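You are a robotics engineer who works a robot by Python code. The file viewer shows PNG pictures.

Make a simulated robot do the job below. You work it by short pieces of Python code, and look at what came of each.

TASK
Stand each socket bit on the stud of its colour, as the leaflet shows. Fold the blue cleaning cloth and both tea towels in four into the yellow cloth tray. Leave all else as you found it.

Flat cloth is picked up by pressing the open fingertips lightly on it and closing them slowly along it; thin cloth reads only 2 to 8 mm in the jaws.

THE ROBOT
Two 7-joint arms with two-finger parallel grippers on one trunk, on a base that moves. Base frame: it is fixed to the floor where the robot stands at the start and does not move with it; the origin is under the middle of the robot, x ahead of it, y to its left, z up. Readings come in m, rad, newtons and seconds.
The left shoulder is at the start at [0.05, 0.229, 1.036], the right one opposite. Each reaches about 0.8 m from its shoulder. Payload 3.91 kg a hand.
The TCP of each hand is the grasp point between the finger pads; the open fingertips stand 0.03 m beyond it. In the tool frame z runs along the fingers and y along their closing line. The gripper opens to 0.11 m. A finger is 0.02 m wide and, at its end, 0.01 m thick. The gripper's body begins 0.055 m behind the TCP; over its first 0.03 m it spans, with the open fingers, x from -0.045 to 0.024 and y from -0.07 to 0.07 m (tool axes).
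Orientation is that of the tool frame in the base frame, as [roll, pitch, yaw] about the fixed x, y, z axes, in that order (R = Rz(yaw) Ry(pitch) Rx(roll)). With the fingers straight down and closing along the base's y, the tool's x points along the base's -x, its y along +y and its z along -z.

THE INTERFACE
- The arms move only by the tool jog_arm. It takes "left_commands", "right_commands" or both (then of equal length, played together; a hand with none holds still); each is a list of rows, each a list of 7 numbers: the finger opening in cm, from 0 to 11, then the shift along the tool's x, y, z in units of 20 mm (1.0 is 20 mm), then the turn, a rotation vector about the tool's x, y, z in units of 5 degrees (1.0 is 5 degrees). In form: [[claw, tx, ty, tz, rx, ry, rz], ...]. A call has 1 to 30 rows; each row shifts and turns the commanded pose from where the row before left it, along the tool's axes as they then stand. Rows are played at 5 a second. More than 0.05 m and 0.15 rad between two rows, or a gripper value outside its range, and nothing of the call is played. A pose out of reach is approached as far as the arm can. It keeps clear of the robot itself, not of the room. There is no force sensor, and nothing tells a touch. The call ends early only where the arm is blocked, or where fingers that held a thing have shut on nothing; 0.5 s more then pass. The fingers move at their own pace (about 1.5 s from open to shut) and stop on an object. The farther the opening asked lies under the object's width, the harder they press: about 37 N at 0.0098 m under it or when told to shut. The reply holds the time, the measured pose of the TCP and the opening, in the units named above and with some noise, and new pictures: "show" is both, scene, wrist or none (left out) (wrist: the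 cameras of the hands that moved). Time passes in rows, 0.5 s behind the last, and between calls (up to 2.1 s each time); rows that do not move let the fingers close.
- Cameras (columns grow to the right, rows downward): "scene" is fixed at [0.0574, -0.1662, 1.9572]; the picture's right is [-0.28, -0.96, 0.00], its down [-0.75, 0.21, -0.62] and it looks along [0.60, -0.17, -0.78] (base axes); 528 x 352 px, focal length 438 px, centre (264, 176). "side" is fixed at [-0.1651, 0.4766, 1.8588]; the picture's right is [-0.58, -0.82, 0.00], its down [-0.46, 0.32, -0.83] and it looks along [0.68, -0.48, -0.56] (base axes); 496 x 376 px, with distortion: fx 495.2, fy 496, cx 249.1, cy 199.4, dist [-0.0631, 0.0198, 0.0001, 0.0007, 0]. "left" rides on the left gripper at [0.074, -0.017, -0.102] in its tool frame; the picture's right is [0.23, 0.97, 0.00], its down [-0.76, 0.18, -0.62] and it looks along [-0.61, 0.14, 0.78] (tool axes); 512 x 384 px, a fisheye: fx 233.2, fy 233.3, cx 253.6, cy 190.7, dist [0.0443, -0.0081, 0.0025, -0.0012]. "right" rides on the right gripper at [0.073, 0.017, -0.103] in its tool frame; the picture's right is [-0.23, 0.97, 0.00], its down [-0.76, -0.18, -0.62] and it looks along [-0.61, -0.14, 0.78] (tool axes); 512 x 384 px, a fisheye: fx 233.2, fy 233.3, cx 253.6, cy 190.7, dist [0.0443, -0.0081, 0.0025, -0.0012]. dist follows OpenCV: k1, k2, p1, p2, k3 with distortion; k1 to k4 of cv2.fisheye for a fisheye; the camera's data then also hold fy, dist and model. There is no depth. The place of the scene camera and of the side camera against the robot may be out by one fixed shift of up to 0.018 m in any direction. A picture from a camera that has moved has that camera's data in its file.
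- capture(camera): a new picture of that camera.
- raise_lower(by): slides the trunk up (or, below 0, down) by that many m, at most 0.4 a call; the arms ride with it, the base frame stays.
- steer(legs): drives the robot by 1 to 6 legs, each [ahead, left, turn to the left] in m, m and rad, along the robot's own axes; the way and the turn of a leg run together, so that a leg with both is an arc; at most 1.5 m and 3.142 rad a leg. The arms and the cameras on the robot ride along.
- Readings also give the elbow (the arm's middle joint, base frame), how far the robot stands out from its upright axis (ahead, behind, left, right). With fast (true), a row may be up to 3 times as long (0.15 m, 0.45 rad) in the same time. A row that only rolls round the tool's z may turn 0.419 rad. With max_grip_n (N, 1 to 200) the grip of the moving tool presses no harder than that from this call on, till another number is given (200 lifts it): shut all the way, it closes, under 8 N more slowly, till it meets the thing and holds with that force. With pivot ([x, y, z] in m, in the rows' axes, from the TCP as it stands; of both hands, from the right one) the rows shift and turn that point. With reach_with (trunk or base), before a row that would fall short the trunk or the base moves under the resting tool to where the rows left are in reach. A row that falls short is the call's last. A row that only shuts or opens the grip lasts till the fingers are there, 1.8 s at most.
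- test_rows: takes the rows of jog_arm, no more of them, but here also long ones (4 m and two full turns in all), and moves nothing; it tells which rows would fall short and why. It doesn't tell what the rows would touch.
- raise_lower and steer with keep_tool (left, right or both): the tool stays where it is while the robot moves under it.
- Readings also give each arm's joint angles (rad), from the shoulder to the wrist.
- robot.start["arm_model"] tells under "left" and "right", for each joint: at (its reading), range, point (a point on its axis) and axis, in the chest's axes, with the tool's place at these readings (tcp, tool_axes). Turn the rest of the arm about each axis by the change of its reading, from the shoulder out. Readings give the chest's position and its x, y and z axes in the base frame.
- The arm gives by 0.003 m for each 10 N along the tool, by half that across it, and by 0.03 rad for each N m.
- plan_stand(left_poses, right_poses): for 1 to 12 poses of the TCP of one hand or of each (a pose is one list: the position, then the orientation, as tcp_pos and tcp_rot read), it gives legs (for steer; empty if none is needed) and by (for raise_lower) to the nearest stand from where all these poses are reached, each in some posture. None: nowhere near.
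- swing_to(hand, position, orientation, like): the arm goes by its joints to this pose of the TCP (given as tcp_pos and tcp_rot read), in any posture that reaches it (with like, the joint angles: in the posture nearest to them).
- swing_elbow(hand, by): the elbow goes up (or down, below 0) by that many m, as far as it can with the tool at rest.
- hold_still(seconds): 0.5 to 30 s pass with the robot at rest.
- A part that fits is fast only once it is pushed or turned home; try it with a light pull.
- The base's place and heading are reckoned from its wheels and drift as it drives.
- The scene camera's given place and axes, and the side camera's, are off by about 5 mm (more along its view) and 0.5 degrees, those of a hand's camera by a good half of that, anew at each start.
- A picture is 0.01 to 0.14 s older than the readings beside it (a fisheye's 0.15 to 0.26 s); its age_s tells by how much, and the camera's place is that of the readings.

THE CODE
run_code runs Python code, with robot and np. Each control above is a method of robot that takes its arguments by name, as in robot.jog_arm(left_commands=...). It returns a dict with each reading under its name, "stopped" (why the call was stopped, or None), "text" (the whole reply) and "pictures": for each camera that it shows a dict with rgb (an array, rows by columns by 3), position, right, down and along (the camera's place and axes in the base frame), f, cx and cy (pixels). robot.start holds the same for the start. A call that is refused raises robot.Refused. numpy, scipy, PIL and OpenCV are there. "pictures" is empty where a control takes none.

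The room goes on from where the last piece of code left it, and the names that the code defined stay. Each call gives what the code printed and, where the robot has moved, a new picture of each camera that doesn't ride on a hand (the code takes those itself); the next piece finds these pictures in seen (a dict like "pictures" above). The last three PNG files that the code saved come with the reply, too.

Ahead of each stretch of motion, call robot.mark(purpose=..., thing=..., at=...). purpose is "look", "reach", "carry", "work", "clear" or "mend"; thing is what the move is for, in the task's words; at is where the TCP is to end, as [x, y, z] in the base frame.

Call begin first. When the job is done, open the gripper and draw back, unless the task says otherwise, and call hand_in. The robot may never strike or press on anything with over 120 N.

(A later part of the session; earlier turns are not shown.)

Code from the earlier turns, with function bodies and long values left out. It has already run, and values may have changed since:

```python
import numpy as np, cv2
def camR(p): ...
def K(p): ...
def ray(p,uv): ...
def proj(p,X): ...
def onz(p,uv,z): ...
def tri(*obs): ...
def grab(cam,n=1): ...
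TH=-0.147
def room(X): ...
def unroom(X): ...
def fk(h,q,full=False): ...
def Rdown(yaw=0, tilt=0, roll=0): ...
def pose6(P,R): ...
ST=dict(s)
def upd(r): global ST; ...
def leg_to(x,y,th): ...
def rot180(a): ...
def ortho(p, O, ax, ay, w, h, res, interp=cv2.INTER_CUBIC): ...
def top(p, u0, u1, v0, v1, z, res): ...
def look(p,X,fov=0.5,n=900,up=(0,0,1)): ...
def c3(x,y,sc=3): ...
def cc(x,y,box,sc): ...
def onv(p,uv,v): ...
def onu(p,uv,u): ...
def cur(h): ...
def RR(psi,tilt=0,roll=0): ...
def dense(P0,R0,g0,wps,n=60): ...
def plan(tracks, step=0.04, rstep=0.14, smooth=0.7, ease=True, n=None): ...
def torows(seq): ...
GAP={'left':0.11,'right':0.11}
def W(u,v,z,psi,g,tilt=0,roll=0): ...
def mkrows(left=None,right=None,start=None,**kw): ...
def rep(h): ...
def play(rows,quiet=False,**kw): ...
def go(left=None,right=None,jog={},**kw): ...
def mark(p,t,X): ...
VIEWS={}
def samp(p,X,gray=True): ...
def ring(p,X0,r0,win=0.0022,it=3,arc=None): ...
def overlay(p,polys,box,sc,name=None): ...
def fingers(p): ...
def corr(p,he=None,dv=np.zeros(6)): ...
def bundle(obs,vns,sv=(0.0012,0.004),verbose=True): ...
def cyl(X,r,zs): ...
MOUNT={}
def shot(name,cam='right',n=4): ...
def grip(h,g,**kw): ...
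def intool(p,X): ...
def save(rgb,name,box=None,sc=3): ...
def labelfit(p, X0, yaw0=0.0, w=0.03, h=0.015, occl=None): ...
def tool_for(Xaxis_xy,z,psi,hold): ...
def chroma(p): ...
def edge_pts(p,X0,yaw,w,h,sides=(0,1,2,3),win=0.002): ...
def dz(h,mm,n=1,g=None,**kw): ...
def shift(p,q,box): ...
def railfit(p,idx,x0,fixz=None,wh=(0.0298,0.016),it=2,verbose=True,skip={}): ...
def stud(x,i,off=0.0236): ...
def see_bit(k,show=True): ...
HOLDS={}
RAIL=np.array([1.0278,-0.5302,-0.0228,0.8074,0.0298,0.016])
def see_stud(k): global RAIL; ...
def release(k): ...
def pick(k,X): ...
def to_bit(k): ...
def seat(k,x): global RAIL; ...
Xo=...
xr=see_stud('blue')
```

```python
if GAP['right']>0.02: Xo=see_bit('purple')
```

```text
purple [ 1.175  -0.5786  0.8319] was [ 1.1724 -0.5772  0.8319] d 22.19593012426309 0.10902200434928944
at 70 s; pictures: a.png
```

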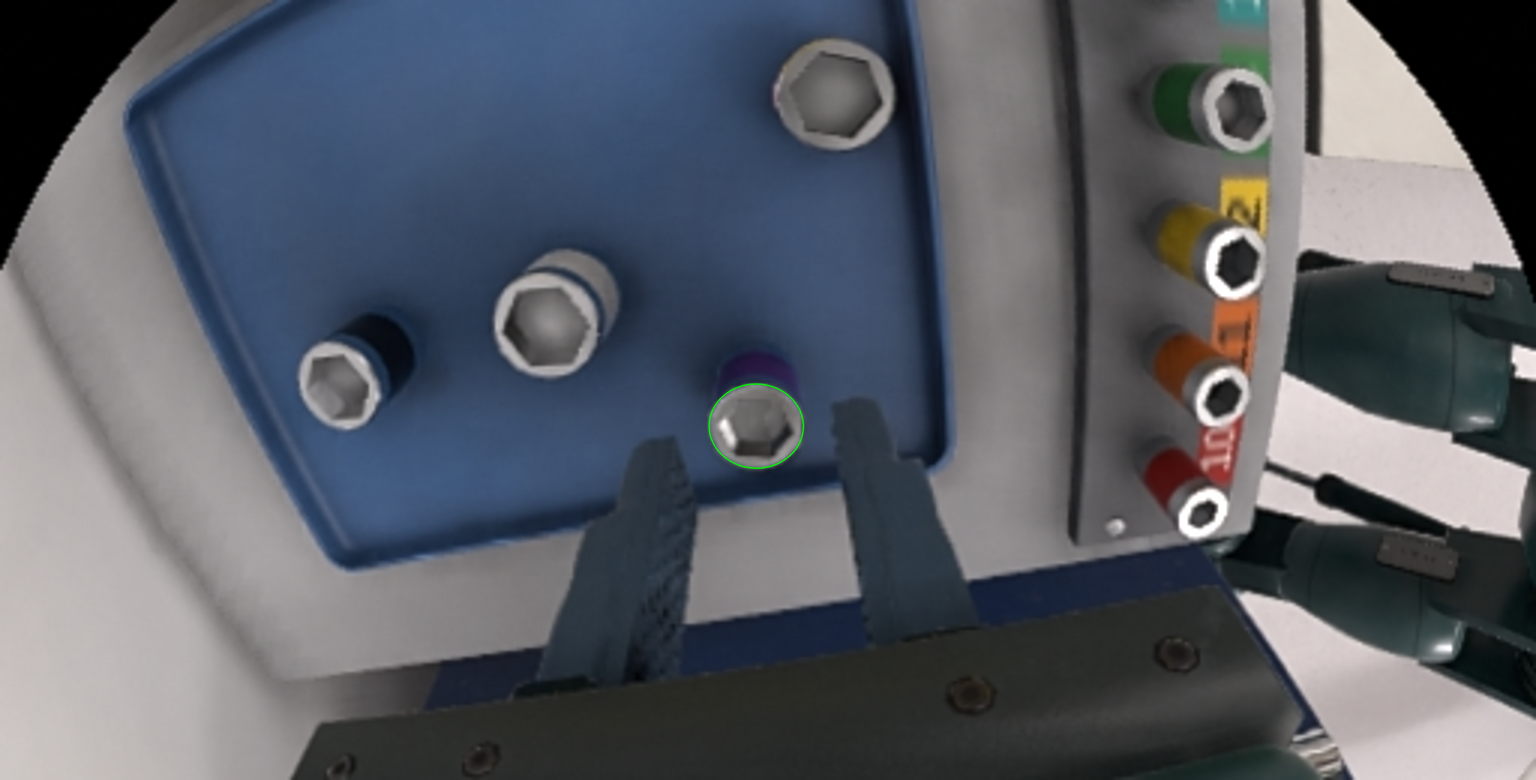

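```python
pick('purple',Xo)
```

```text
purple gap 0.0216 hold [-1.2599 -0.2713 14.0511] expected [ 0.6508 -0.5901 14.0656] d 22.794651454612588 0.15599572141914136
right [ 1.0473 -0.7493  0.8702] psi 90.3 tilt 0.11 roll -0.09 gap 0.0216 q [1.881, 1.946, -2.042, 2.039, -1.752, 1.459, 1.995] elb [ 0.77 -0.86  1.1 ] chest z 1.1354
at 74 s; pictures: scene, side
```

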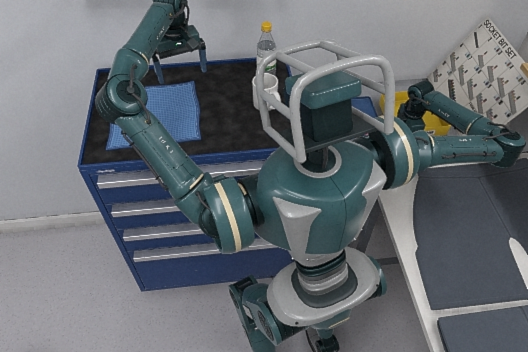

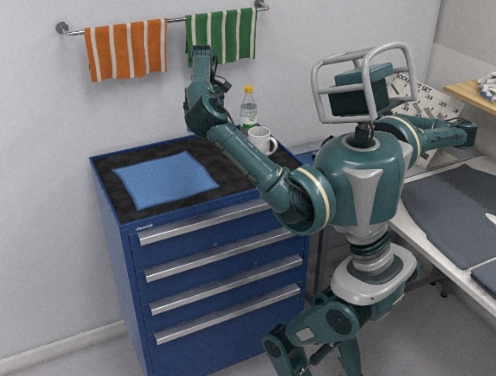

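```python
xr=see_stud('purple')
```

```text
rail u 1.0291 v -0.5355 yaw -1.46 z 0.8074 w 29.52 h 16.00 n 60 med 0.07
stud [ 1.0473 -0.7487  0.8074] pred [ 1.0479 -0.7479  0.8074] bit [ 1.0484 -0.7485  0.8561] hold again [-1.524  -0.449  14.0517] 21.958006355412742 0.15588973877655105
at 74 s; pictures: a.png
```

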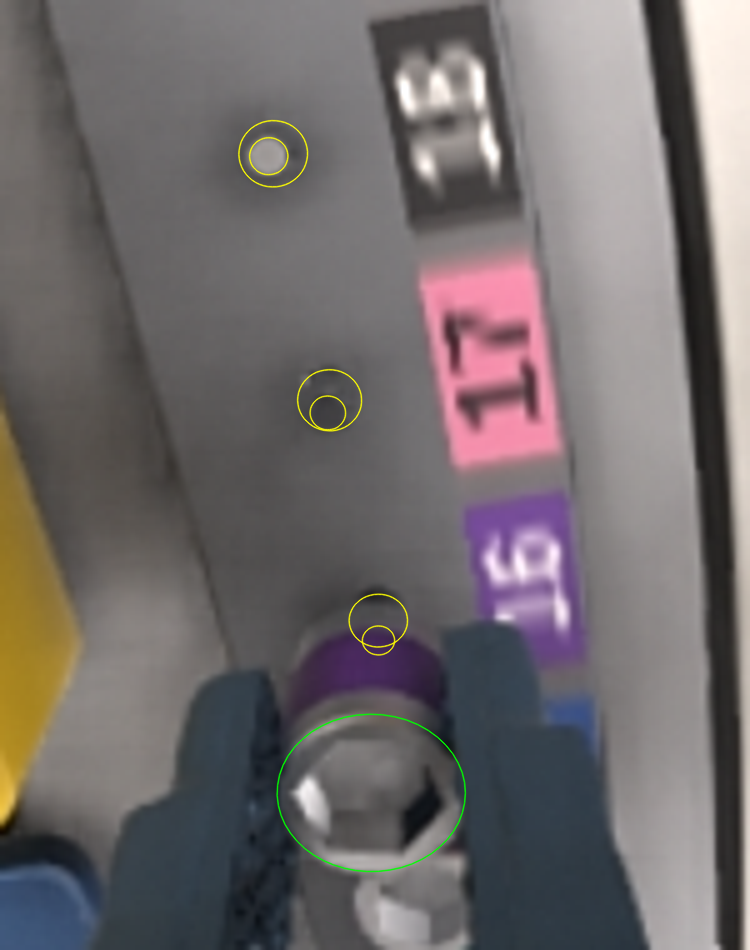

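```python
HOLDS['purple']=np.array([-0.0009,-0.0003,0.0134])
if seat('purple',xr):
    release('purple');to_bit('pink')
```

```text
right [ 1.0465 -0.7479  0.8514] psi 89.7 tilt -0.00 roll -0.21 gap 0.0216 q [1.904, 1.939, -2.129, 2.023, -1.787, 1.401, 2.011] elb [ 0.77 -0.86  1.09] chest z 1.1362
seat error mm 0.40000000000006697 side [0.2016 1.1053]
right [ 1.0461 -0.748   0.8481] psi 89.7 tilt -0.00 roll -0.09 gap 0.0336 q [1.901, 1.939, -2.135, 2.023, -1.791, 1.393, 2.011] elb [ 0.77 -0.86  1.09] chest z 1.1359
right [ 1.1387 -0.6489  0.8777] psi 90.2 tilt 0.11 roll 0.32 gap 0.0336 q [1.799, 1.464, -2.037, 1.876, -1.616, 1.339, 2.279] elb [ 0.91 -0.82  1.14] chest z 1.136
at 78 s; pictures: scene, side
```

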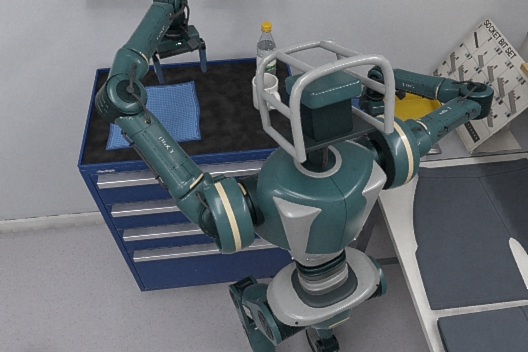

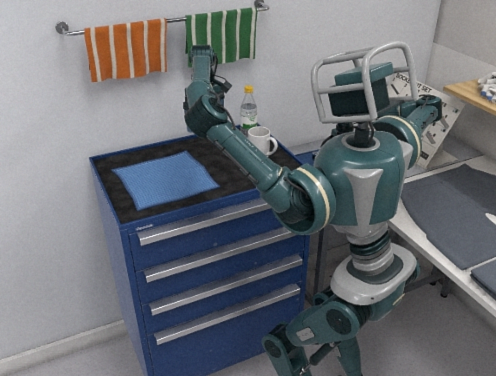

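```python
if GAP['right']>0.02: Xo=see_bit('pink')
```

```text
pink [ 1.1403 -0.6505  0.8319] was [ 1.1391 -0.6487  0.8319] d 23.28283984080652 0.10494722981740223
at 78 s; pictures: a.png
```

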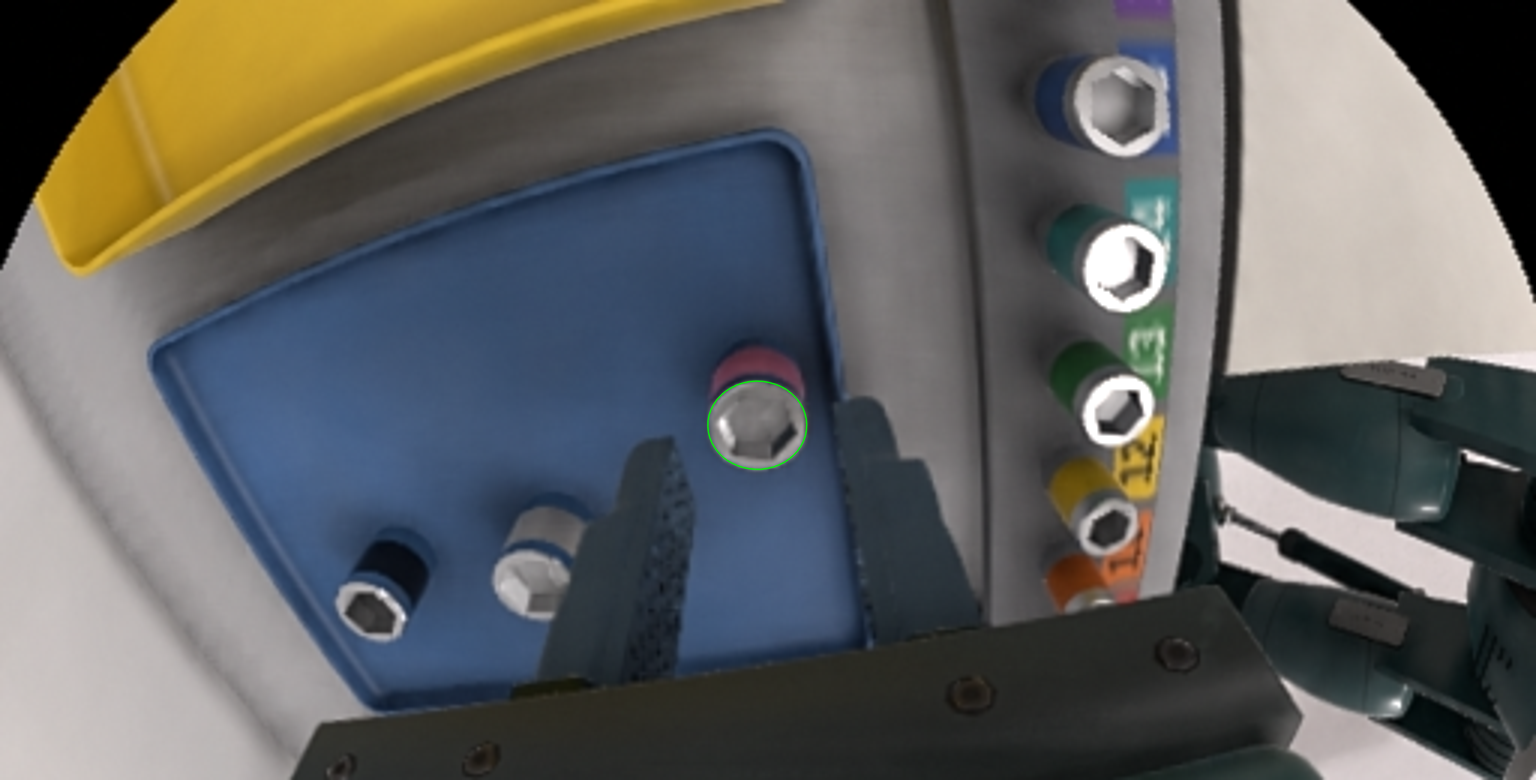

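```python
pick('pink',Xo)
```

```text
pink gap 0.0228 hold [-1.0967 -0.3608 13.6807] expected [ 0.3044  0.0846 13.6933] d 23.63249263128723 0.17218422833830457
right [ 1.0471 -0.7851  0.8721] psi 90.2 tilt 0.11 roll 0.32 gap 0.0226 q [1.943, 1.997, -2.046, 1.95, -1.758, 1.508, 1.862] elb [ 0.76 -0.85  1.09] chest z 1.1352
at 81 s; pictures: scene, side
```

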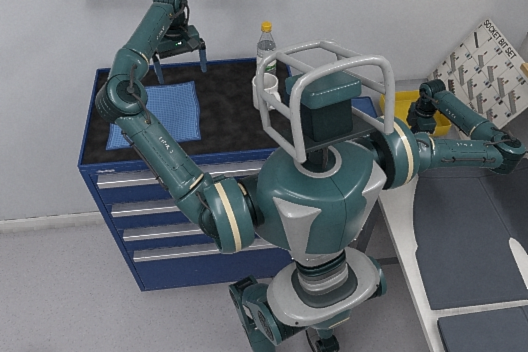

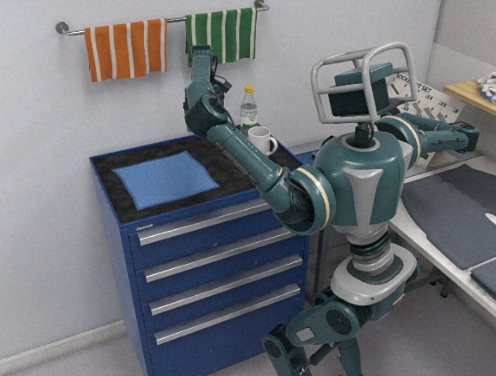

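```python
xr=see_stud('pink')
```

```text
rail u 1.0277 v -0.5366 yaw -1.23 z 0.8074 w 29.50 h 16.00 n 70 med 0.10
stud [ 1.046  -0.7852  0.8074] pred [ 1.0464 -0.7847  0.8074] bit [ 1.0479 -0.7845  0.8583] hold again [-1.0473 -0.362  13.6807] 23.536207719956035 0.20705143040205867
at 81 s; pictures: a.png
```

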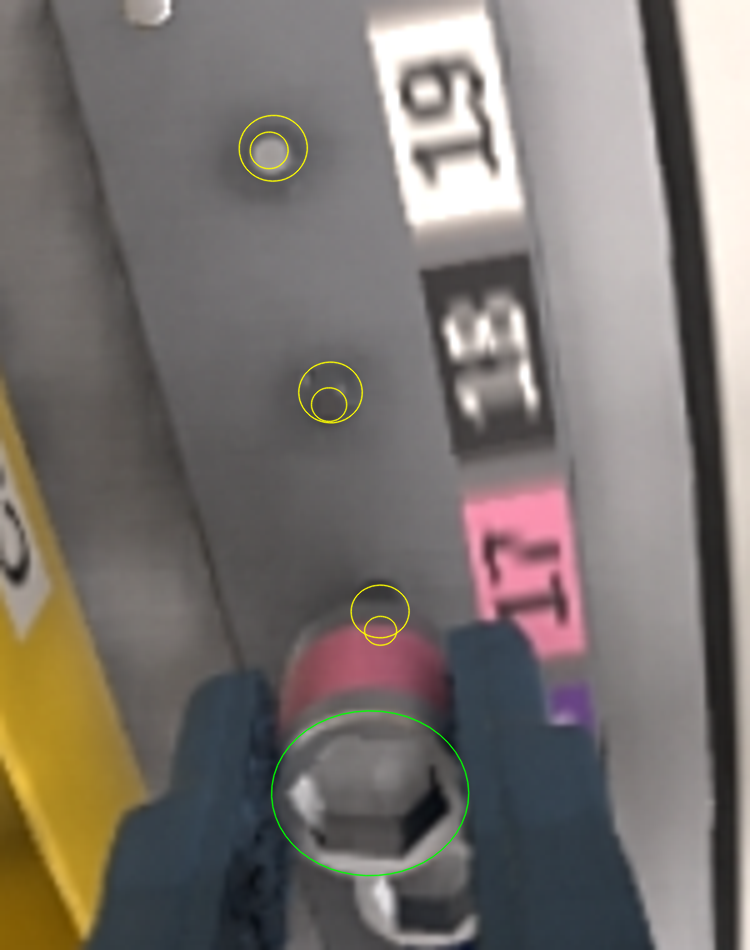

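```python
HOLDS['pink']=np.array([-0.0007,-0.0003,0.0134])
if seat('pink',xr):
    release('pink');to_bit('black')
```

```text
right [ 1.0455 -0.7837  0.8511] psi 90.2 tilt 0.11 roll -0.44 gap 0.0226 q [1.918, 1.993, -2.103, 1.941, -1.78, 1.419, 1.868] elb [ 0.76 -0.85  1.09] chest z 1.1352
seat error mm 0.09999999999998899 side [0.499  1.5579]
right [ 1.0444 -0.7845  0.8473] psi 90.0 tilt 0.11 roll -0.21 gap 0.0346 q [1.915, 1.993, -2.11, 1.939, -1.78, 1.412, 1.871] elb [ 0.76 -0.85  1.09] chest z 1.1351
right [ 1.2743 -0.6178  0.8775] psi 89.9 tilt -0.00 roll 0.02 gap 0.0346 q [1.728, 1.012, -2.054, 1.257, -1.377, 1.265, 2.065] elb [ 1.01 -0.74  1.15] chest z 1.1351
at 86 s; pictures: scene, side
```

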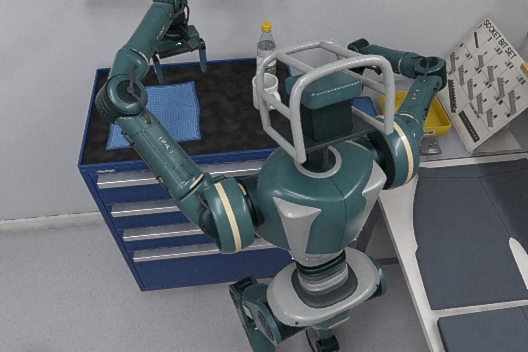

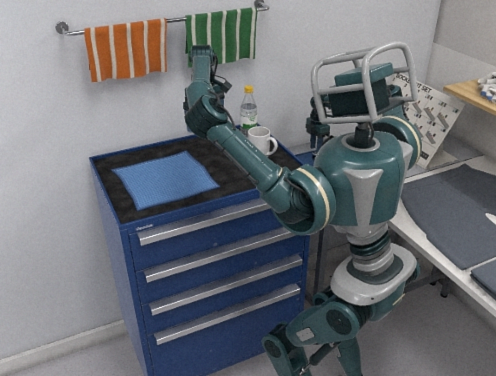

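```python
if GAP['right']>0.02: Xo=see_bit('black')
```

```text
black [ 1.2743 -0.617   0.8319] was [ 1.2744 -0.6181  0.8319] d 24.60687303433799 0.10066249177783654
at 86 s; pictures: a.png
```

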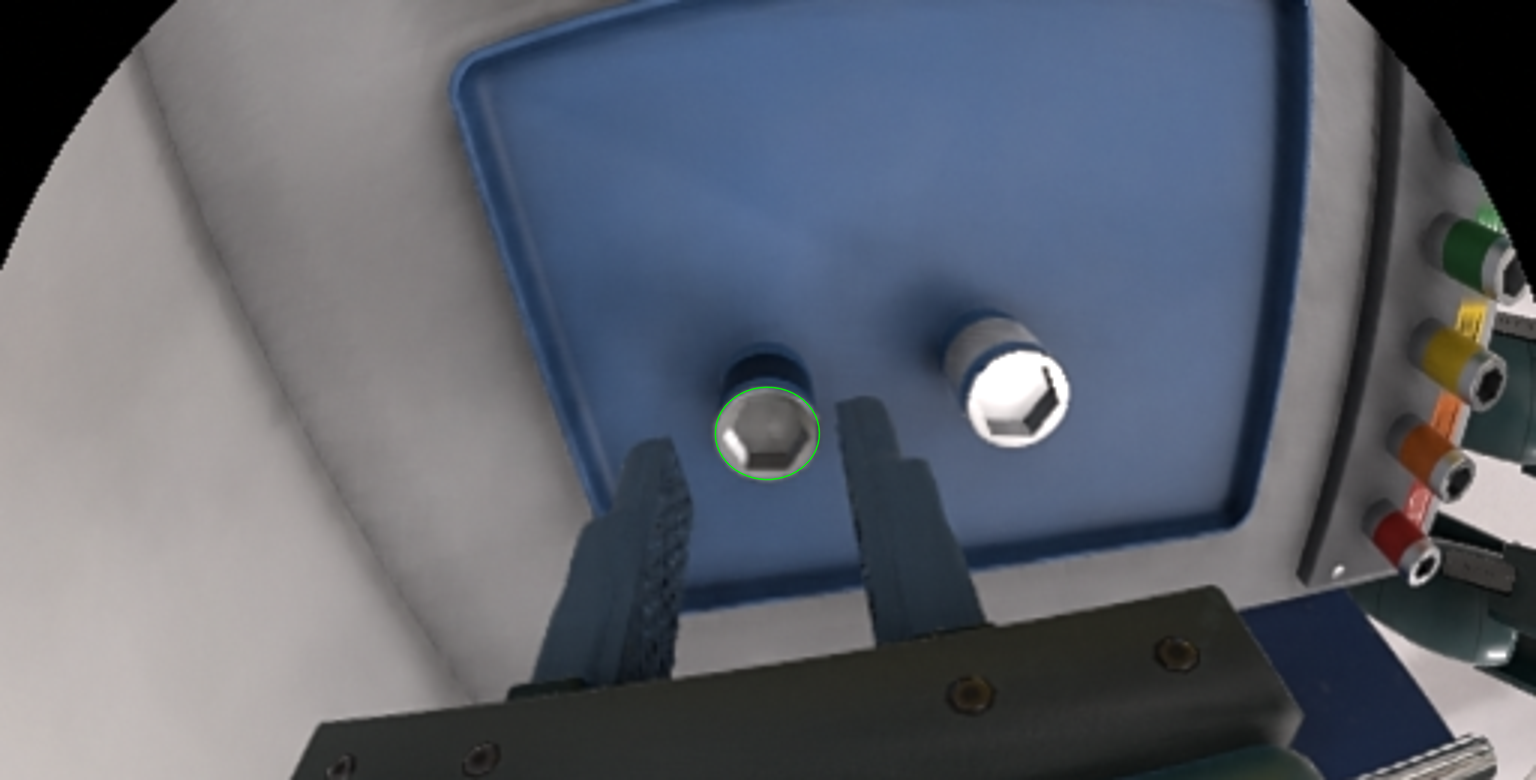

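```python
pick('black',Xo)
```

```text
black gap 0.0242 hold [-0.5271 -0.2605 13.1051] expected [-0.917   0.3187 13.1157] d 24.5642311396048 0.21323718716506276
right [ 1.0444 -0.8206  0.8731] psi 90.0 tilt 0.11 roll 0.61 gap 0.0242 q [1.974, 2.032, -2.032, 1.854, -1.763, 1.538, 1.74] elb [ 0.75 -0.85  1.08] chest z 1.1354
at 91 s; pictures: scene, side
```

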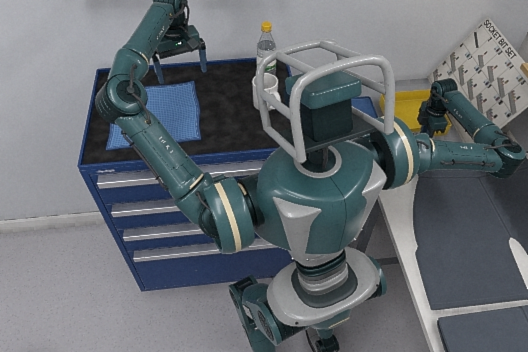

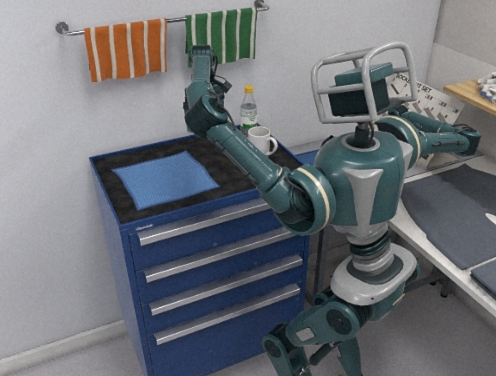

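```python
xr=see_stud('black');save(VIEWS['hov_black']['rgb']*1.3,'b.png',None,2)
```

```text
rail u 1.0291 v -0.5361 yaw -1.31 z 0.8074 w 29.74 h 16.00 n 40 med 0.13
stud [ 1.0462 -0.8202  0.8074] pred [ 1.0452 -0.8212  0.8074] bit [ 1.0453 -0.8207  0.8599] hold again [-0.5424 -0.3278 13.1045] 24.65337869147987 0.15748318452491522
at 91 s; pictures: a.png, b.png
```

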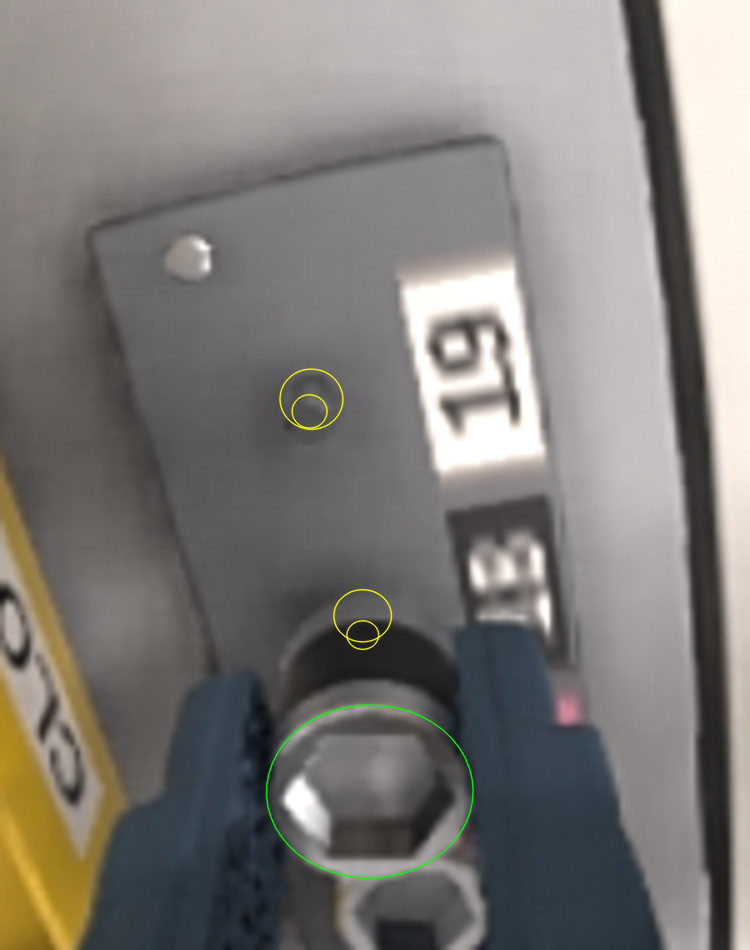

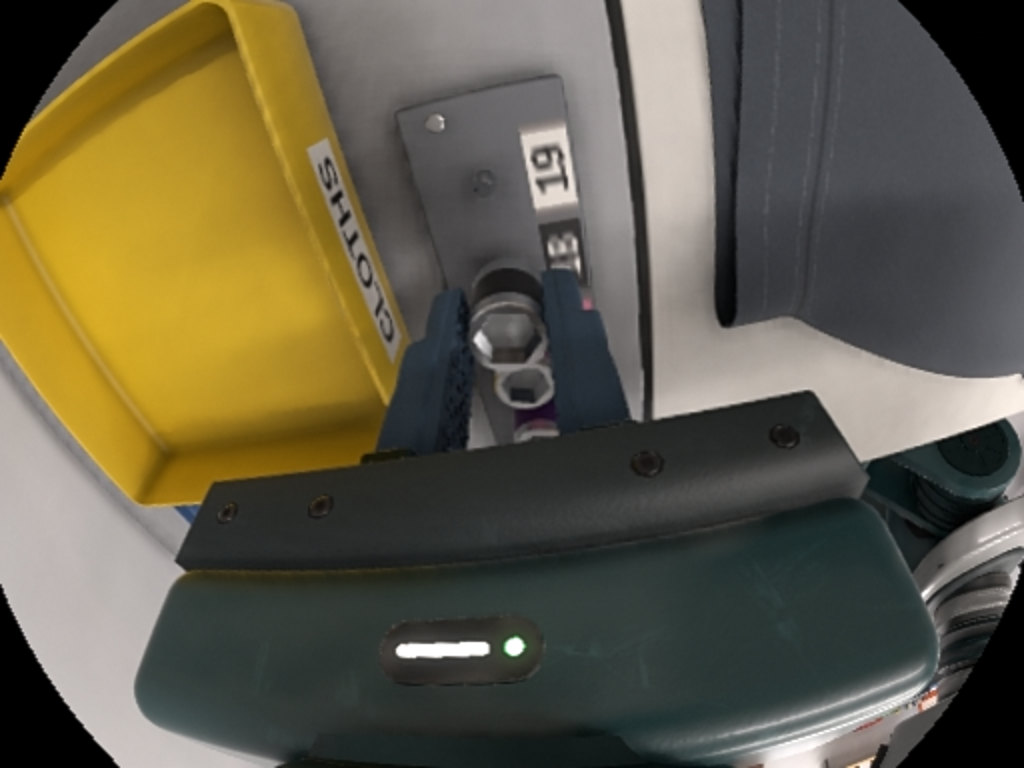

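```python
xr[1]+=0.0006
if seat('black',xr):
    release('black');to_bit('white')
```

```text
right [ 1.0451 -0.8189  0.8505] psi 90.1 tilt -0.00 roll -0.32 gap 0.0242 q [1.957, 2.023, -2.098, 1.843, -1.78, 1.442, 1.747] elb [ 0.75 -0.85  1.08] chest z 1.1356
seat error mm -0.20507009778225616 side [-0.12    0.6672]
right [ 1.0451 -0.8189  0.8471] psi 90.1 tilt 0.00 roll -0.21 gap 0.0362 q [1.955, 2.023, -2.107, 1.843, -1.782, 1.435, 1.749] elb [ 0.75 -0.85  1.08] chest z 1.1353
right [ 1.2145 -0.6154  0.8779] psi 90.0 tilt -0.00 roll 0.03 gap 0.0362 q [1.854, 1.171, -2.157, 1.58, -1.459, 1.246, 2.229] elb [ 0.98 -0.77  1.16] chest z 1.1339
at 95 s; pictures: scene, side
```

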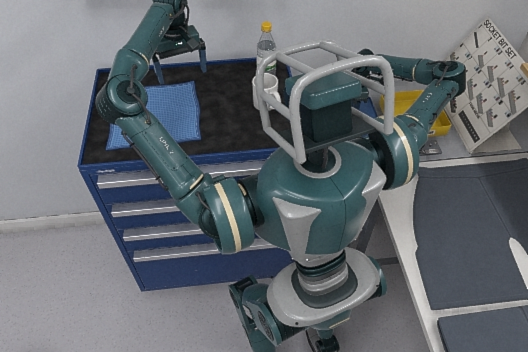

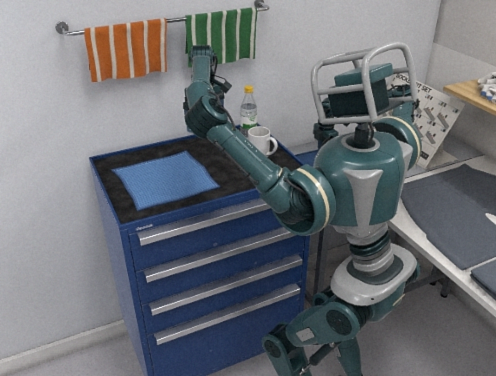

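```python
if GAP['right']>0.02: Xo=see_bit('white')
```

```text
white [ 1.2136 -0.6155  0.8319] was [ 1.2136 -0.615   0.8319] d 25.412424147338694 0.10461862912581651
at 95 s; pictures: a.png
```

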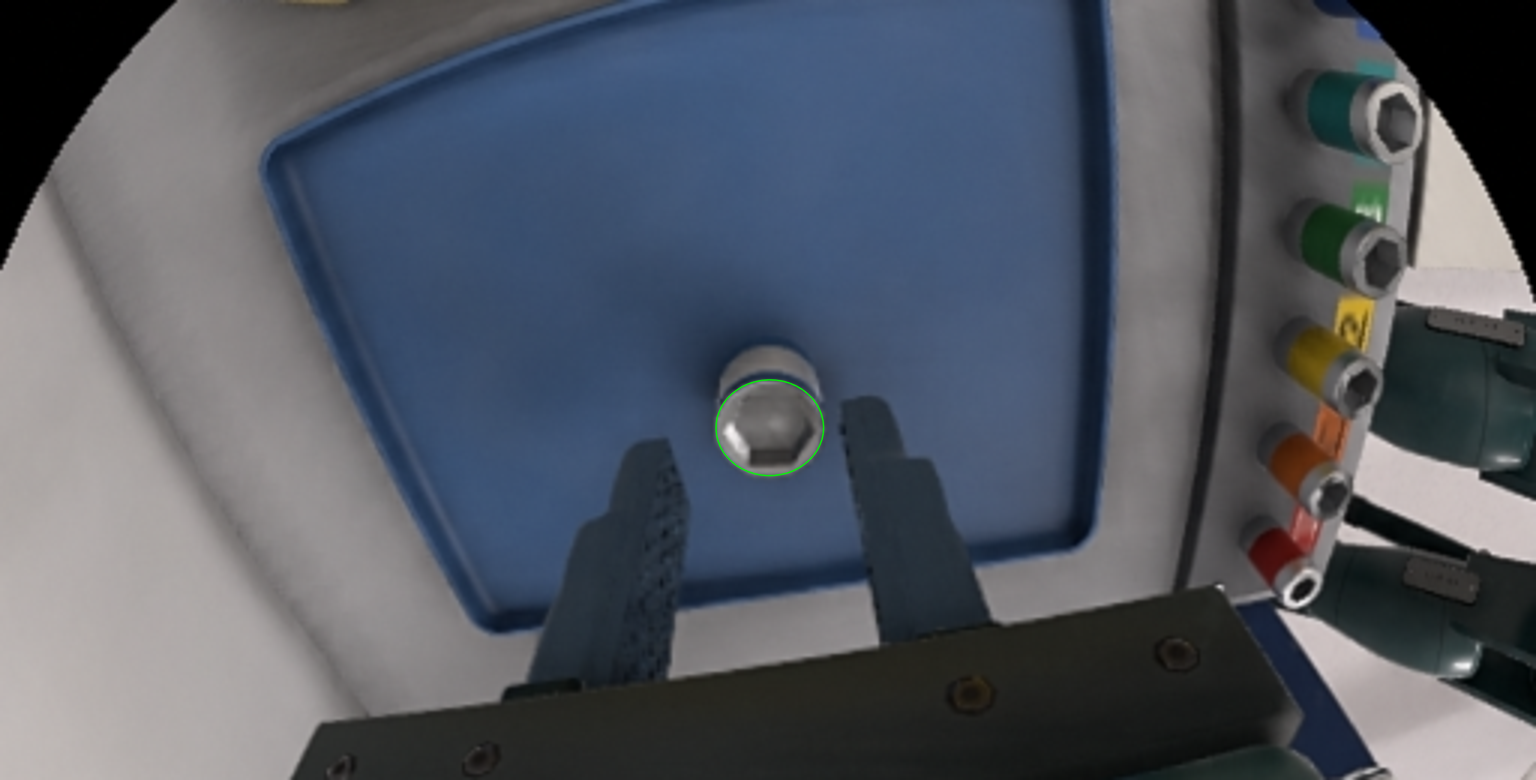

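```python
pick('white',Xo)
```

```text
white gap 0.0247 hold [-1.1403 -0.3884 13.3306] expected [-0.2876 -0.0673 13.3452] d 25.62688640854523 0.16584677152432953
right [ 1.045  -0.8558  0.8714] psi 90.1 tilt 0.17 roll 0.21 gap 0.0247 q [2.016, 2.047, -2.03, 1.745, -1.773, 1.552, 1.616] elb [ 0.75 -0.85  1.07] chest z 1.1347
at 100 s; pictures: scene, side
```

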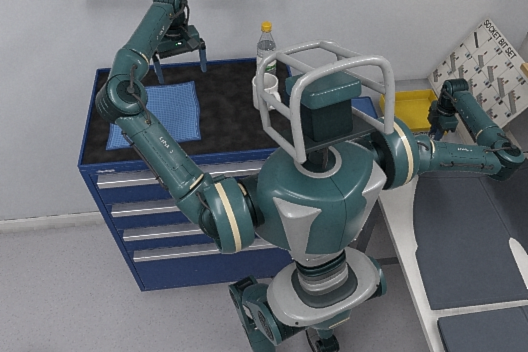

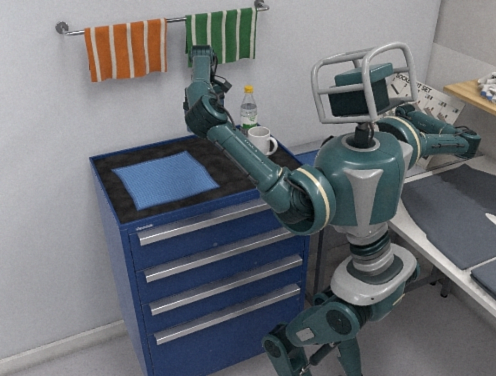

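```python
xr=see_stud('white');save(VIEWS['hov_white']['rgb']*1.3,'b.png',None,2)
```

```text
rail u 1.0253 v -0.5364 yaw -1.31 z 0.8074 w 29.80 h 16.00 n 10 med 0.07
stud [ 1.0416 -0.8559  0.8074] pred [ 1.0454 -0.8556  0.8074] bit [ 1.0461 -0.8549  0.8582] hold again [-1.2178 -0.4333 13.3306] 25.713153172409875 0.17857941200863353
at 100 s; pictures: a.png, b.png
```

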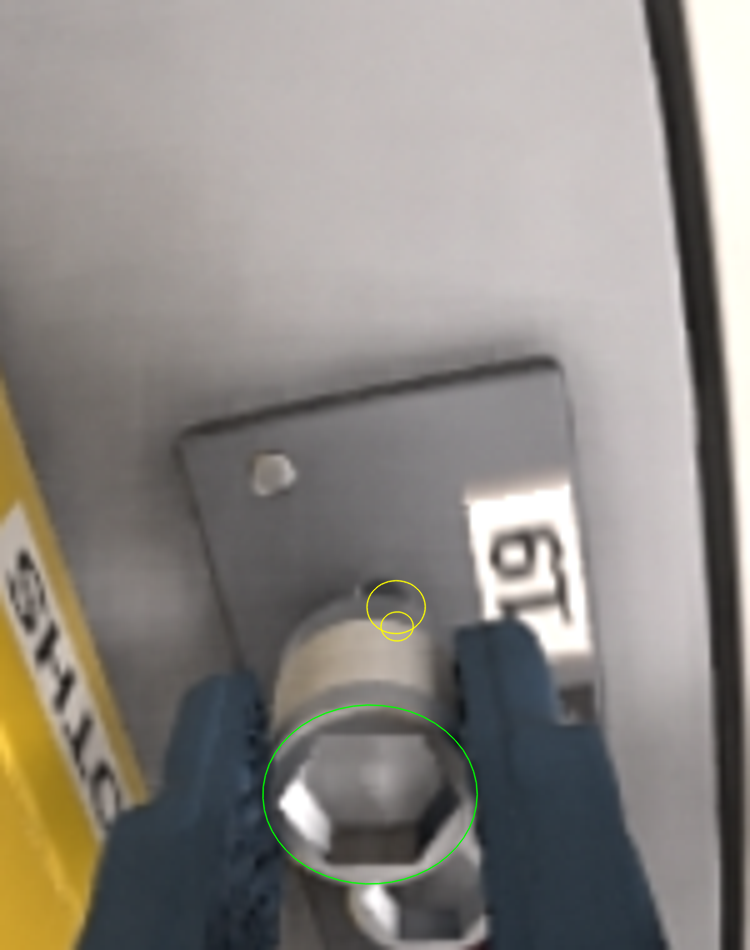

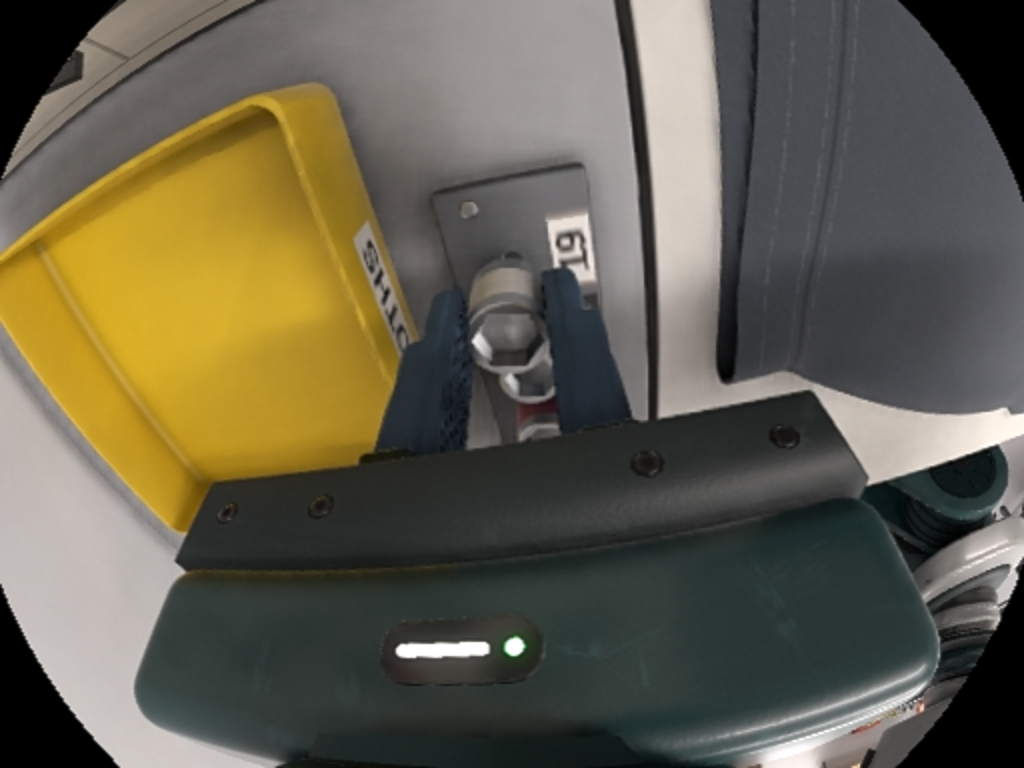

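```python
pb=corr(VIEWS['hov_black']);pw=corr(VIEWS['hov_white'])
s1=room(onz(pb,cc(189,258,(180,10),5),0.809));s2=room(onz(pw,cc(273,474,(180,10),5),0.809));print(s1,s2)
x=np.array(RAIL);x[1]+=0.0006;x[:2]+=(s2-s1)[:2];print(stud(x,9))
if seat('white',x): release('white')
```

```text
[ 1.0563 -0.8799  0.809 ] [ 1.0542 -0.8815  0.809 ]
[ 1.0432 -0.8566  0.8074]
right [ 1.0421 -0.8571  0.8604] psi 90.1 tilt -0.11 roll -0.09 gap 0.0247 q [2.0, 2.047, -2.063, 1.733, -1.777, 1.499, 1.609] elb [ 0.74 -0.85  1.07] chest z 1.1355
seat error mm 9.469431082967606 side [-0.0648  0.0649]
at 101 s; pictures: scene, side
```

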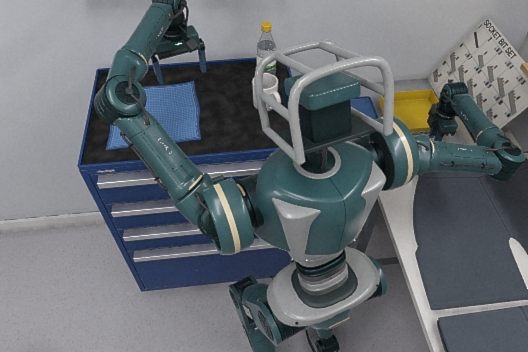

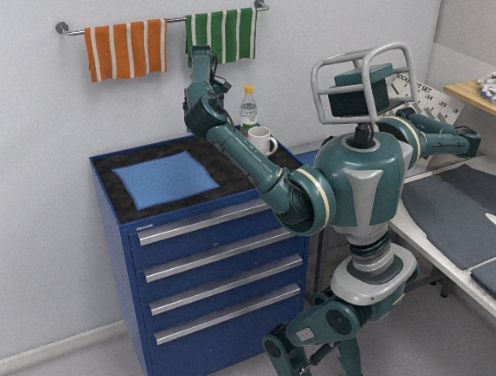

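```python
p=corr(shot('stuck'));rep('right')
q=dict(p);q['rgb']=p['rgb']*1.5
T=p['tcp'][0]+p['tcp'][1]@HOLDS['white'];Y,r_,e=ring(p,T,0.0128,win=0.002);print('bit',room(T),room(Y),intool(p,Y)*1000)
overlay(q,cyl(Y,0.0128,[Y[2]])+[(unroom(s1),(255,0,0)),(unroom(s2),(0,0,255))],(200,60,330,200),8,'a.png')
```

```text
right [ 1.0429 -0.8577  0.8606] psi 90.1 tilt -0.14 roll -0.20 gap 0.0247 q [2.0, 2.047, -2.063, 1.733, -1.777, 1.499, 1.609] elb [ 0.74 -0.85  1.07] chest z 1.1355
bit [ 1.0433 -0.8566  0.8473] [ 1.0433 -0.8565  0.8473] [-1.2436 -0.38   13.3303]
at 101 s; pictures: a.png
```

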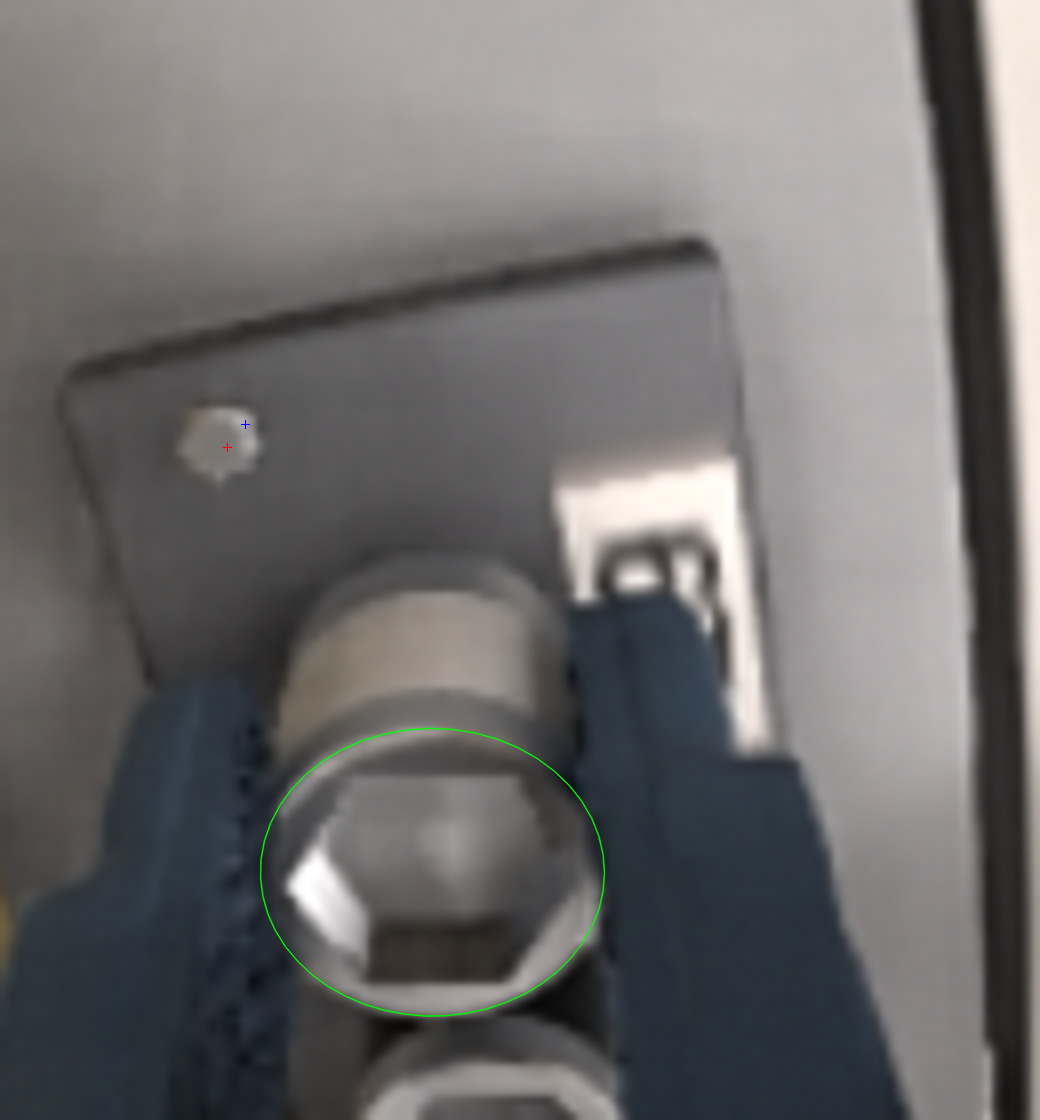

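```python
mark('mend','white socket bit',[1.0452,-0.8564,0.851])
def rel(h,ds,g=None):
    P,R=cur(h);g=GAP[h] if g is None else g
    return {h+'_commands':[[g*100]+[float(a) for a in R.T@unroom(np.array(d)/1000)/0.02]+[0,0,0] for d in ds]}
play(rel('right',[(0,0,8),(0,0,7.5),(2.4,1.3,0),(0,0,-4),(0,0,-6),(0,0,-5)]))
zs=0.8076+0.0133+0.03;print((ST['right_tcp_pos'][2]-zs)*1000)
if ST['right_tcp_pos'][2]-zs<0.0018: release('white')
```

```text
right [ 1.0449 -0.8559  0.8505] psi 90.2 tilt -0.00 roll 0.09 gap 0.0247 q [2.019, 2.042, -2.103, 1.724, -1.785, 1.48, 1.614] elb [ 0.75 -0.85  1.07] chest z 1.1358
-0.39999999999995595
right [ 1.0453 -0.8558  0.8487] psi 90.2 tilt -0.00 roll 0.09 gap 0.0367 q [2.018, 2.042, -2.107, 1.724, -1.787, 1.475, 1.616] elb [ 0.75 -0.85  1.07] chest z 1.1356
at 103 s; pictures: scene, side
```

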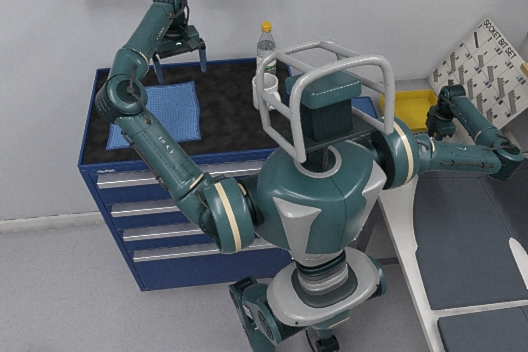

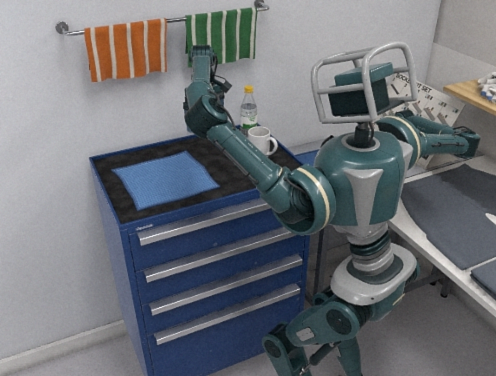

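```python
u,v,z=room(cur('right')[0])
mark('clear','white socket bit',[1.083,-0.42,1.10])
rows=mkrows(right=[W(u,v,0.91,-270,GAP['right']),W(1.06,-0.62,1.07,-265,0.04),W(1.085,-0.42,1.11,-253,0.04)],step=0.042,smooth=0.6)
n=len(rows['right_commands']);print(n)
w=np.ones(n);w[0]=w[-1]=0.5;w=w/w.sum()*270
print(np.radians(w.max()))
gl=np.linspace(11,4,n+1)[1:]
rows['left_commands']=[[float(g),0,0,0,0,0,float(-a/5)] for a,g in zip(w,gl)]
print(robot.test_rows(**rows)['text'])
L3=shot('L3','left');save(L3['rgb'],'a.png',None,2)
```

```text
15
0.3365992128846207
every row is in reach
at 103 s; pictures: scene, side, a.png
```

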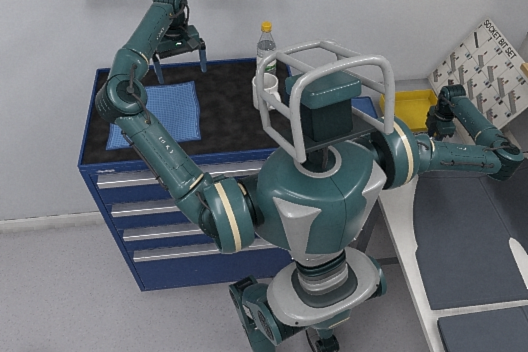

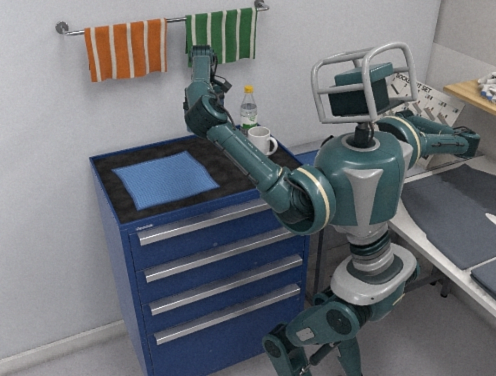

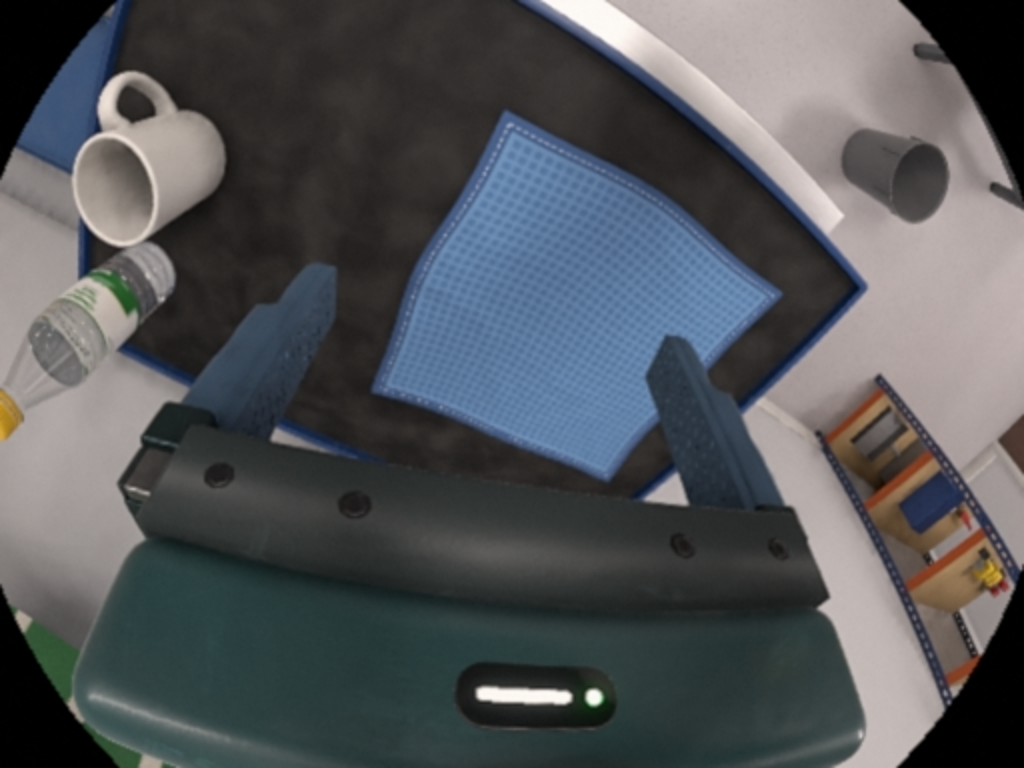

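```python
play(rows)
mark('reach','blue cleaning cloth',[1.03,-0.11,1.23])
r=upd(robot.raise_lower(by=0.12))
tg=unroom([0.64,0.075,0]);lg=leg_to(tg[0],tg[1],TH);print(lg)
r=upd(robot.steer(legs=[lg]));print(r['text']);rep('left');rep('right');print(room(ST['chest position']))
```

```text
right [ 1.0858 -0.4204  1.1098] psi 106.8 tilt -0.11 roll 0.21 gap 0.0398 q [2.005, 0.869, -1.553, 1.923, -1.178, 1.799, 2.681] elb [ 1.02 -0.7   1.23] chest z 1.135
left [ 1.0756 -0.0498  1.2075] psi -73.0 tilt 0.40 roll 0.49 gap 0.0403 q [2.47, 0.36, -2.222, 1.251, -0.728, 1.639, 2.21] elb [0.79 0.04 1.36] chest z 1.135
[0.054214270871305134, 0.4169835840155908, -0.298]
time: 112.7
left_tcp_pos: [1.1562, 0.0512, 1.3271]
left_tcp_rot: [3.133, 0.007, 1.422]
left_finger_gap: 0.0403
left_joint angles: [2.466, 0.363, -2.215, 1.253, -0.733, 1.641, 2.21]
left_elbow: [0.935, 0.2538, 1.4779]
right_tcp_pos: [1.0076, -0.2883, 1.2299]
right_tcp_rot: [3.139, -0.002, -1.721]
right_finger_gap: 0.0398
right_joint angles: [2.012, 0.871, -1.562, 1.925, -1.176, 1.792, 2.677]
right_elbow: [0.8251, -0.515, 1.3471]
trunk travel left (down, up): [-0.475, 0.028]
robot x, y, heading: [0.643, -0.0308, -0.143]
stands out: [0.55, 0.3, 0.4, 0.51]
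chest position: [0.6475, -0.0322, 1.2546]
chest axes: [[0.9899, -0.1417, 0.0003], [0.1417, 0.9899, 0.0002], [-0.0003, -0.0001, 1.0]]
left [1.1362 0.22   1.3271] psi -90.1 tilt 0.40 roll 0.49 gap 0.0403 q [2.466, 0.363, -2.215, 1.253, -0.733, 1.641, 2.21] elb [0.89 0.39 1.48] chest z 1.2546
right [ 1.039  -0.1376  1.2299] psi 89.8 tilt -0.11 roll 0.15 gap 0.0398 q [2.012, 0.871, -1.562, 1.925, -1.176, 1.792, 2.677] elb [ 0.89 -0.39  1.35] chest z 1.2546
[0.6452 0.063  1.2546]
at 113 s; pictures: scene, side
```

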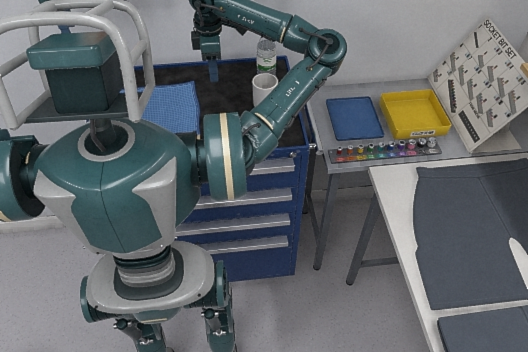

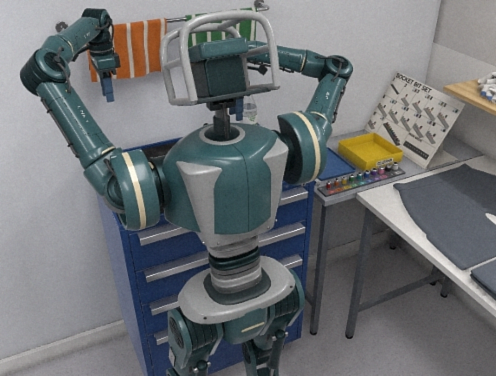

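```python
MOUNT['left']=(np.array([0.0737,-0.0171,-0.1025]),np.array([[0.2267,-0.7616,-0.6071],[0.974,0.1777,0.1408],[0.0007,-0.6232,0.782]]))
L4=shot('L4','left');R4=corr(shot('R4'));rep('left');rep('right')
save(L4['rgb']*1.3,'a.png',None,2.5);save(R4['rgb']*1.3,'b.png',None,2.5)
```

```text
left [1.1376 0.2194 1.3267] psi -90.0 tilt 0.39 roll 0.56 gap 0.0403 q [2.466, 0.363, -2.215, 1.253, -0.733, 1.641, 2.21] elb [0.89 0.39 1.48] chest z 1.2546
right [ 1.0395 -0.1381  1.23  ] psi 89.9 tilt -0.11 roll 0.03 gap 0.0398 q [2.012, 0.871, -1.562, 1.925, -1.176, 1.792, 2.677] elb [ 0.89 -0.39  1.35] chest z 1.2546
at 113 s; pictures: a.png, b.png
```

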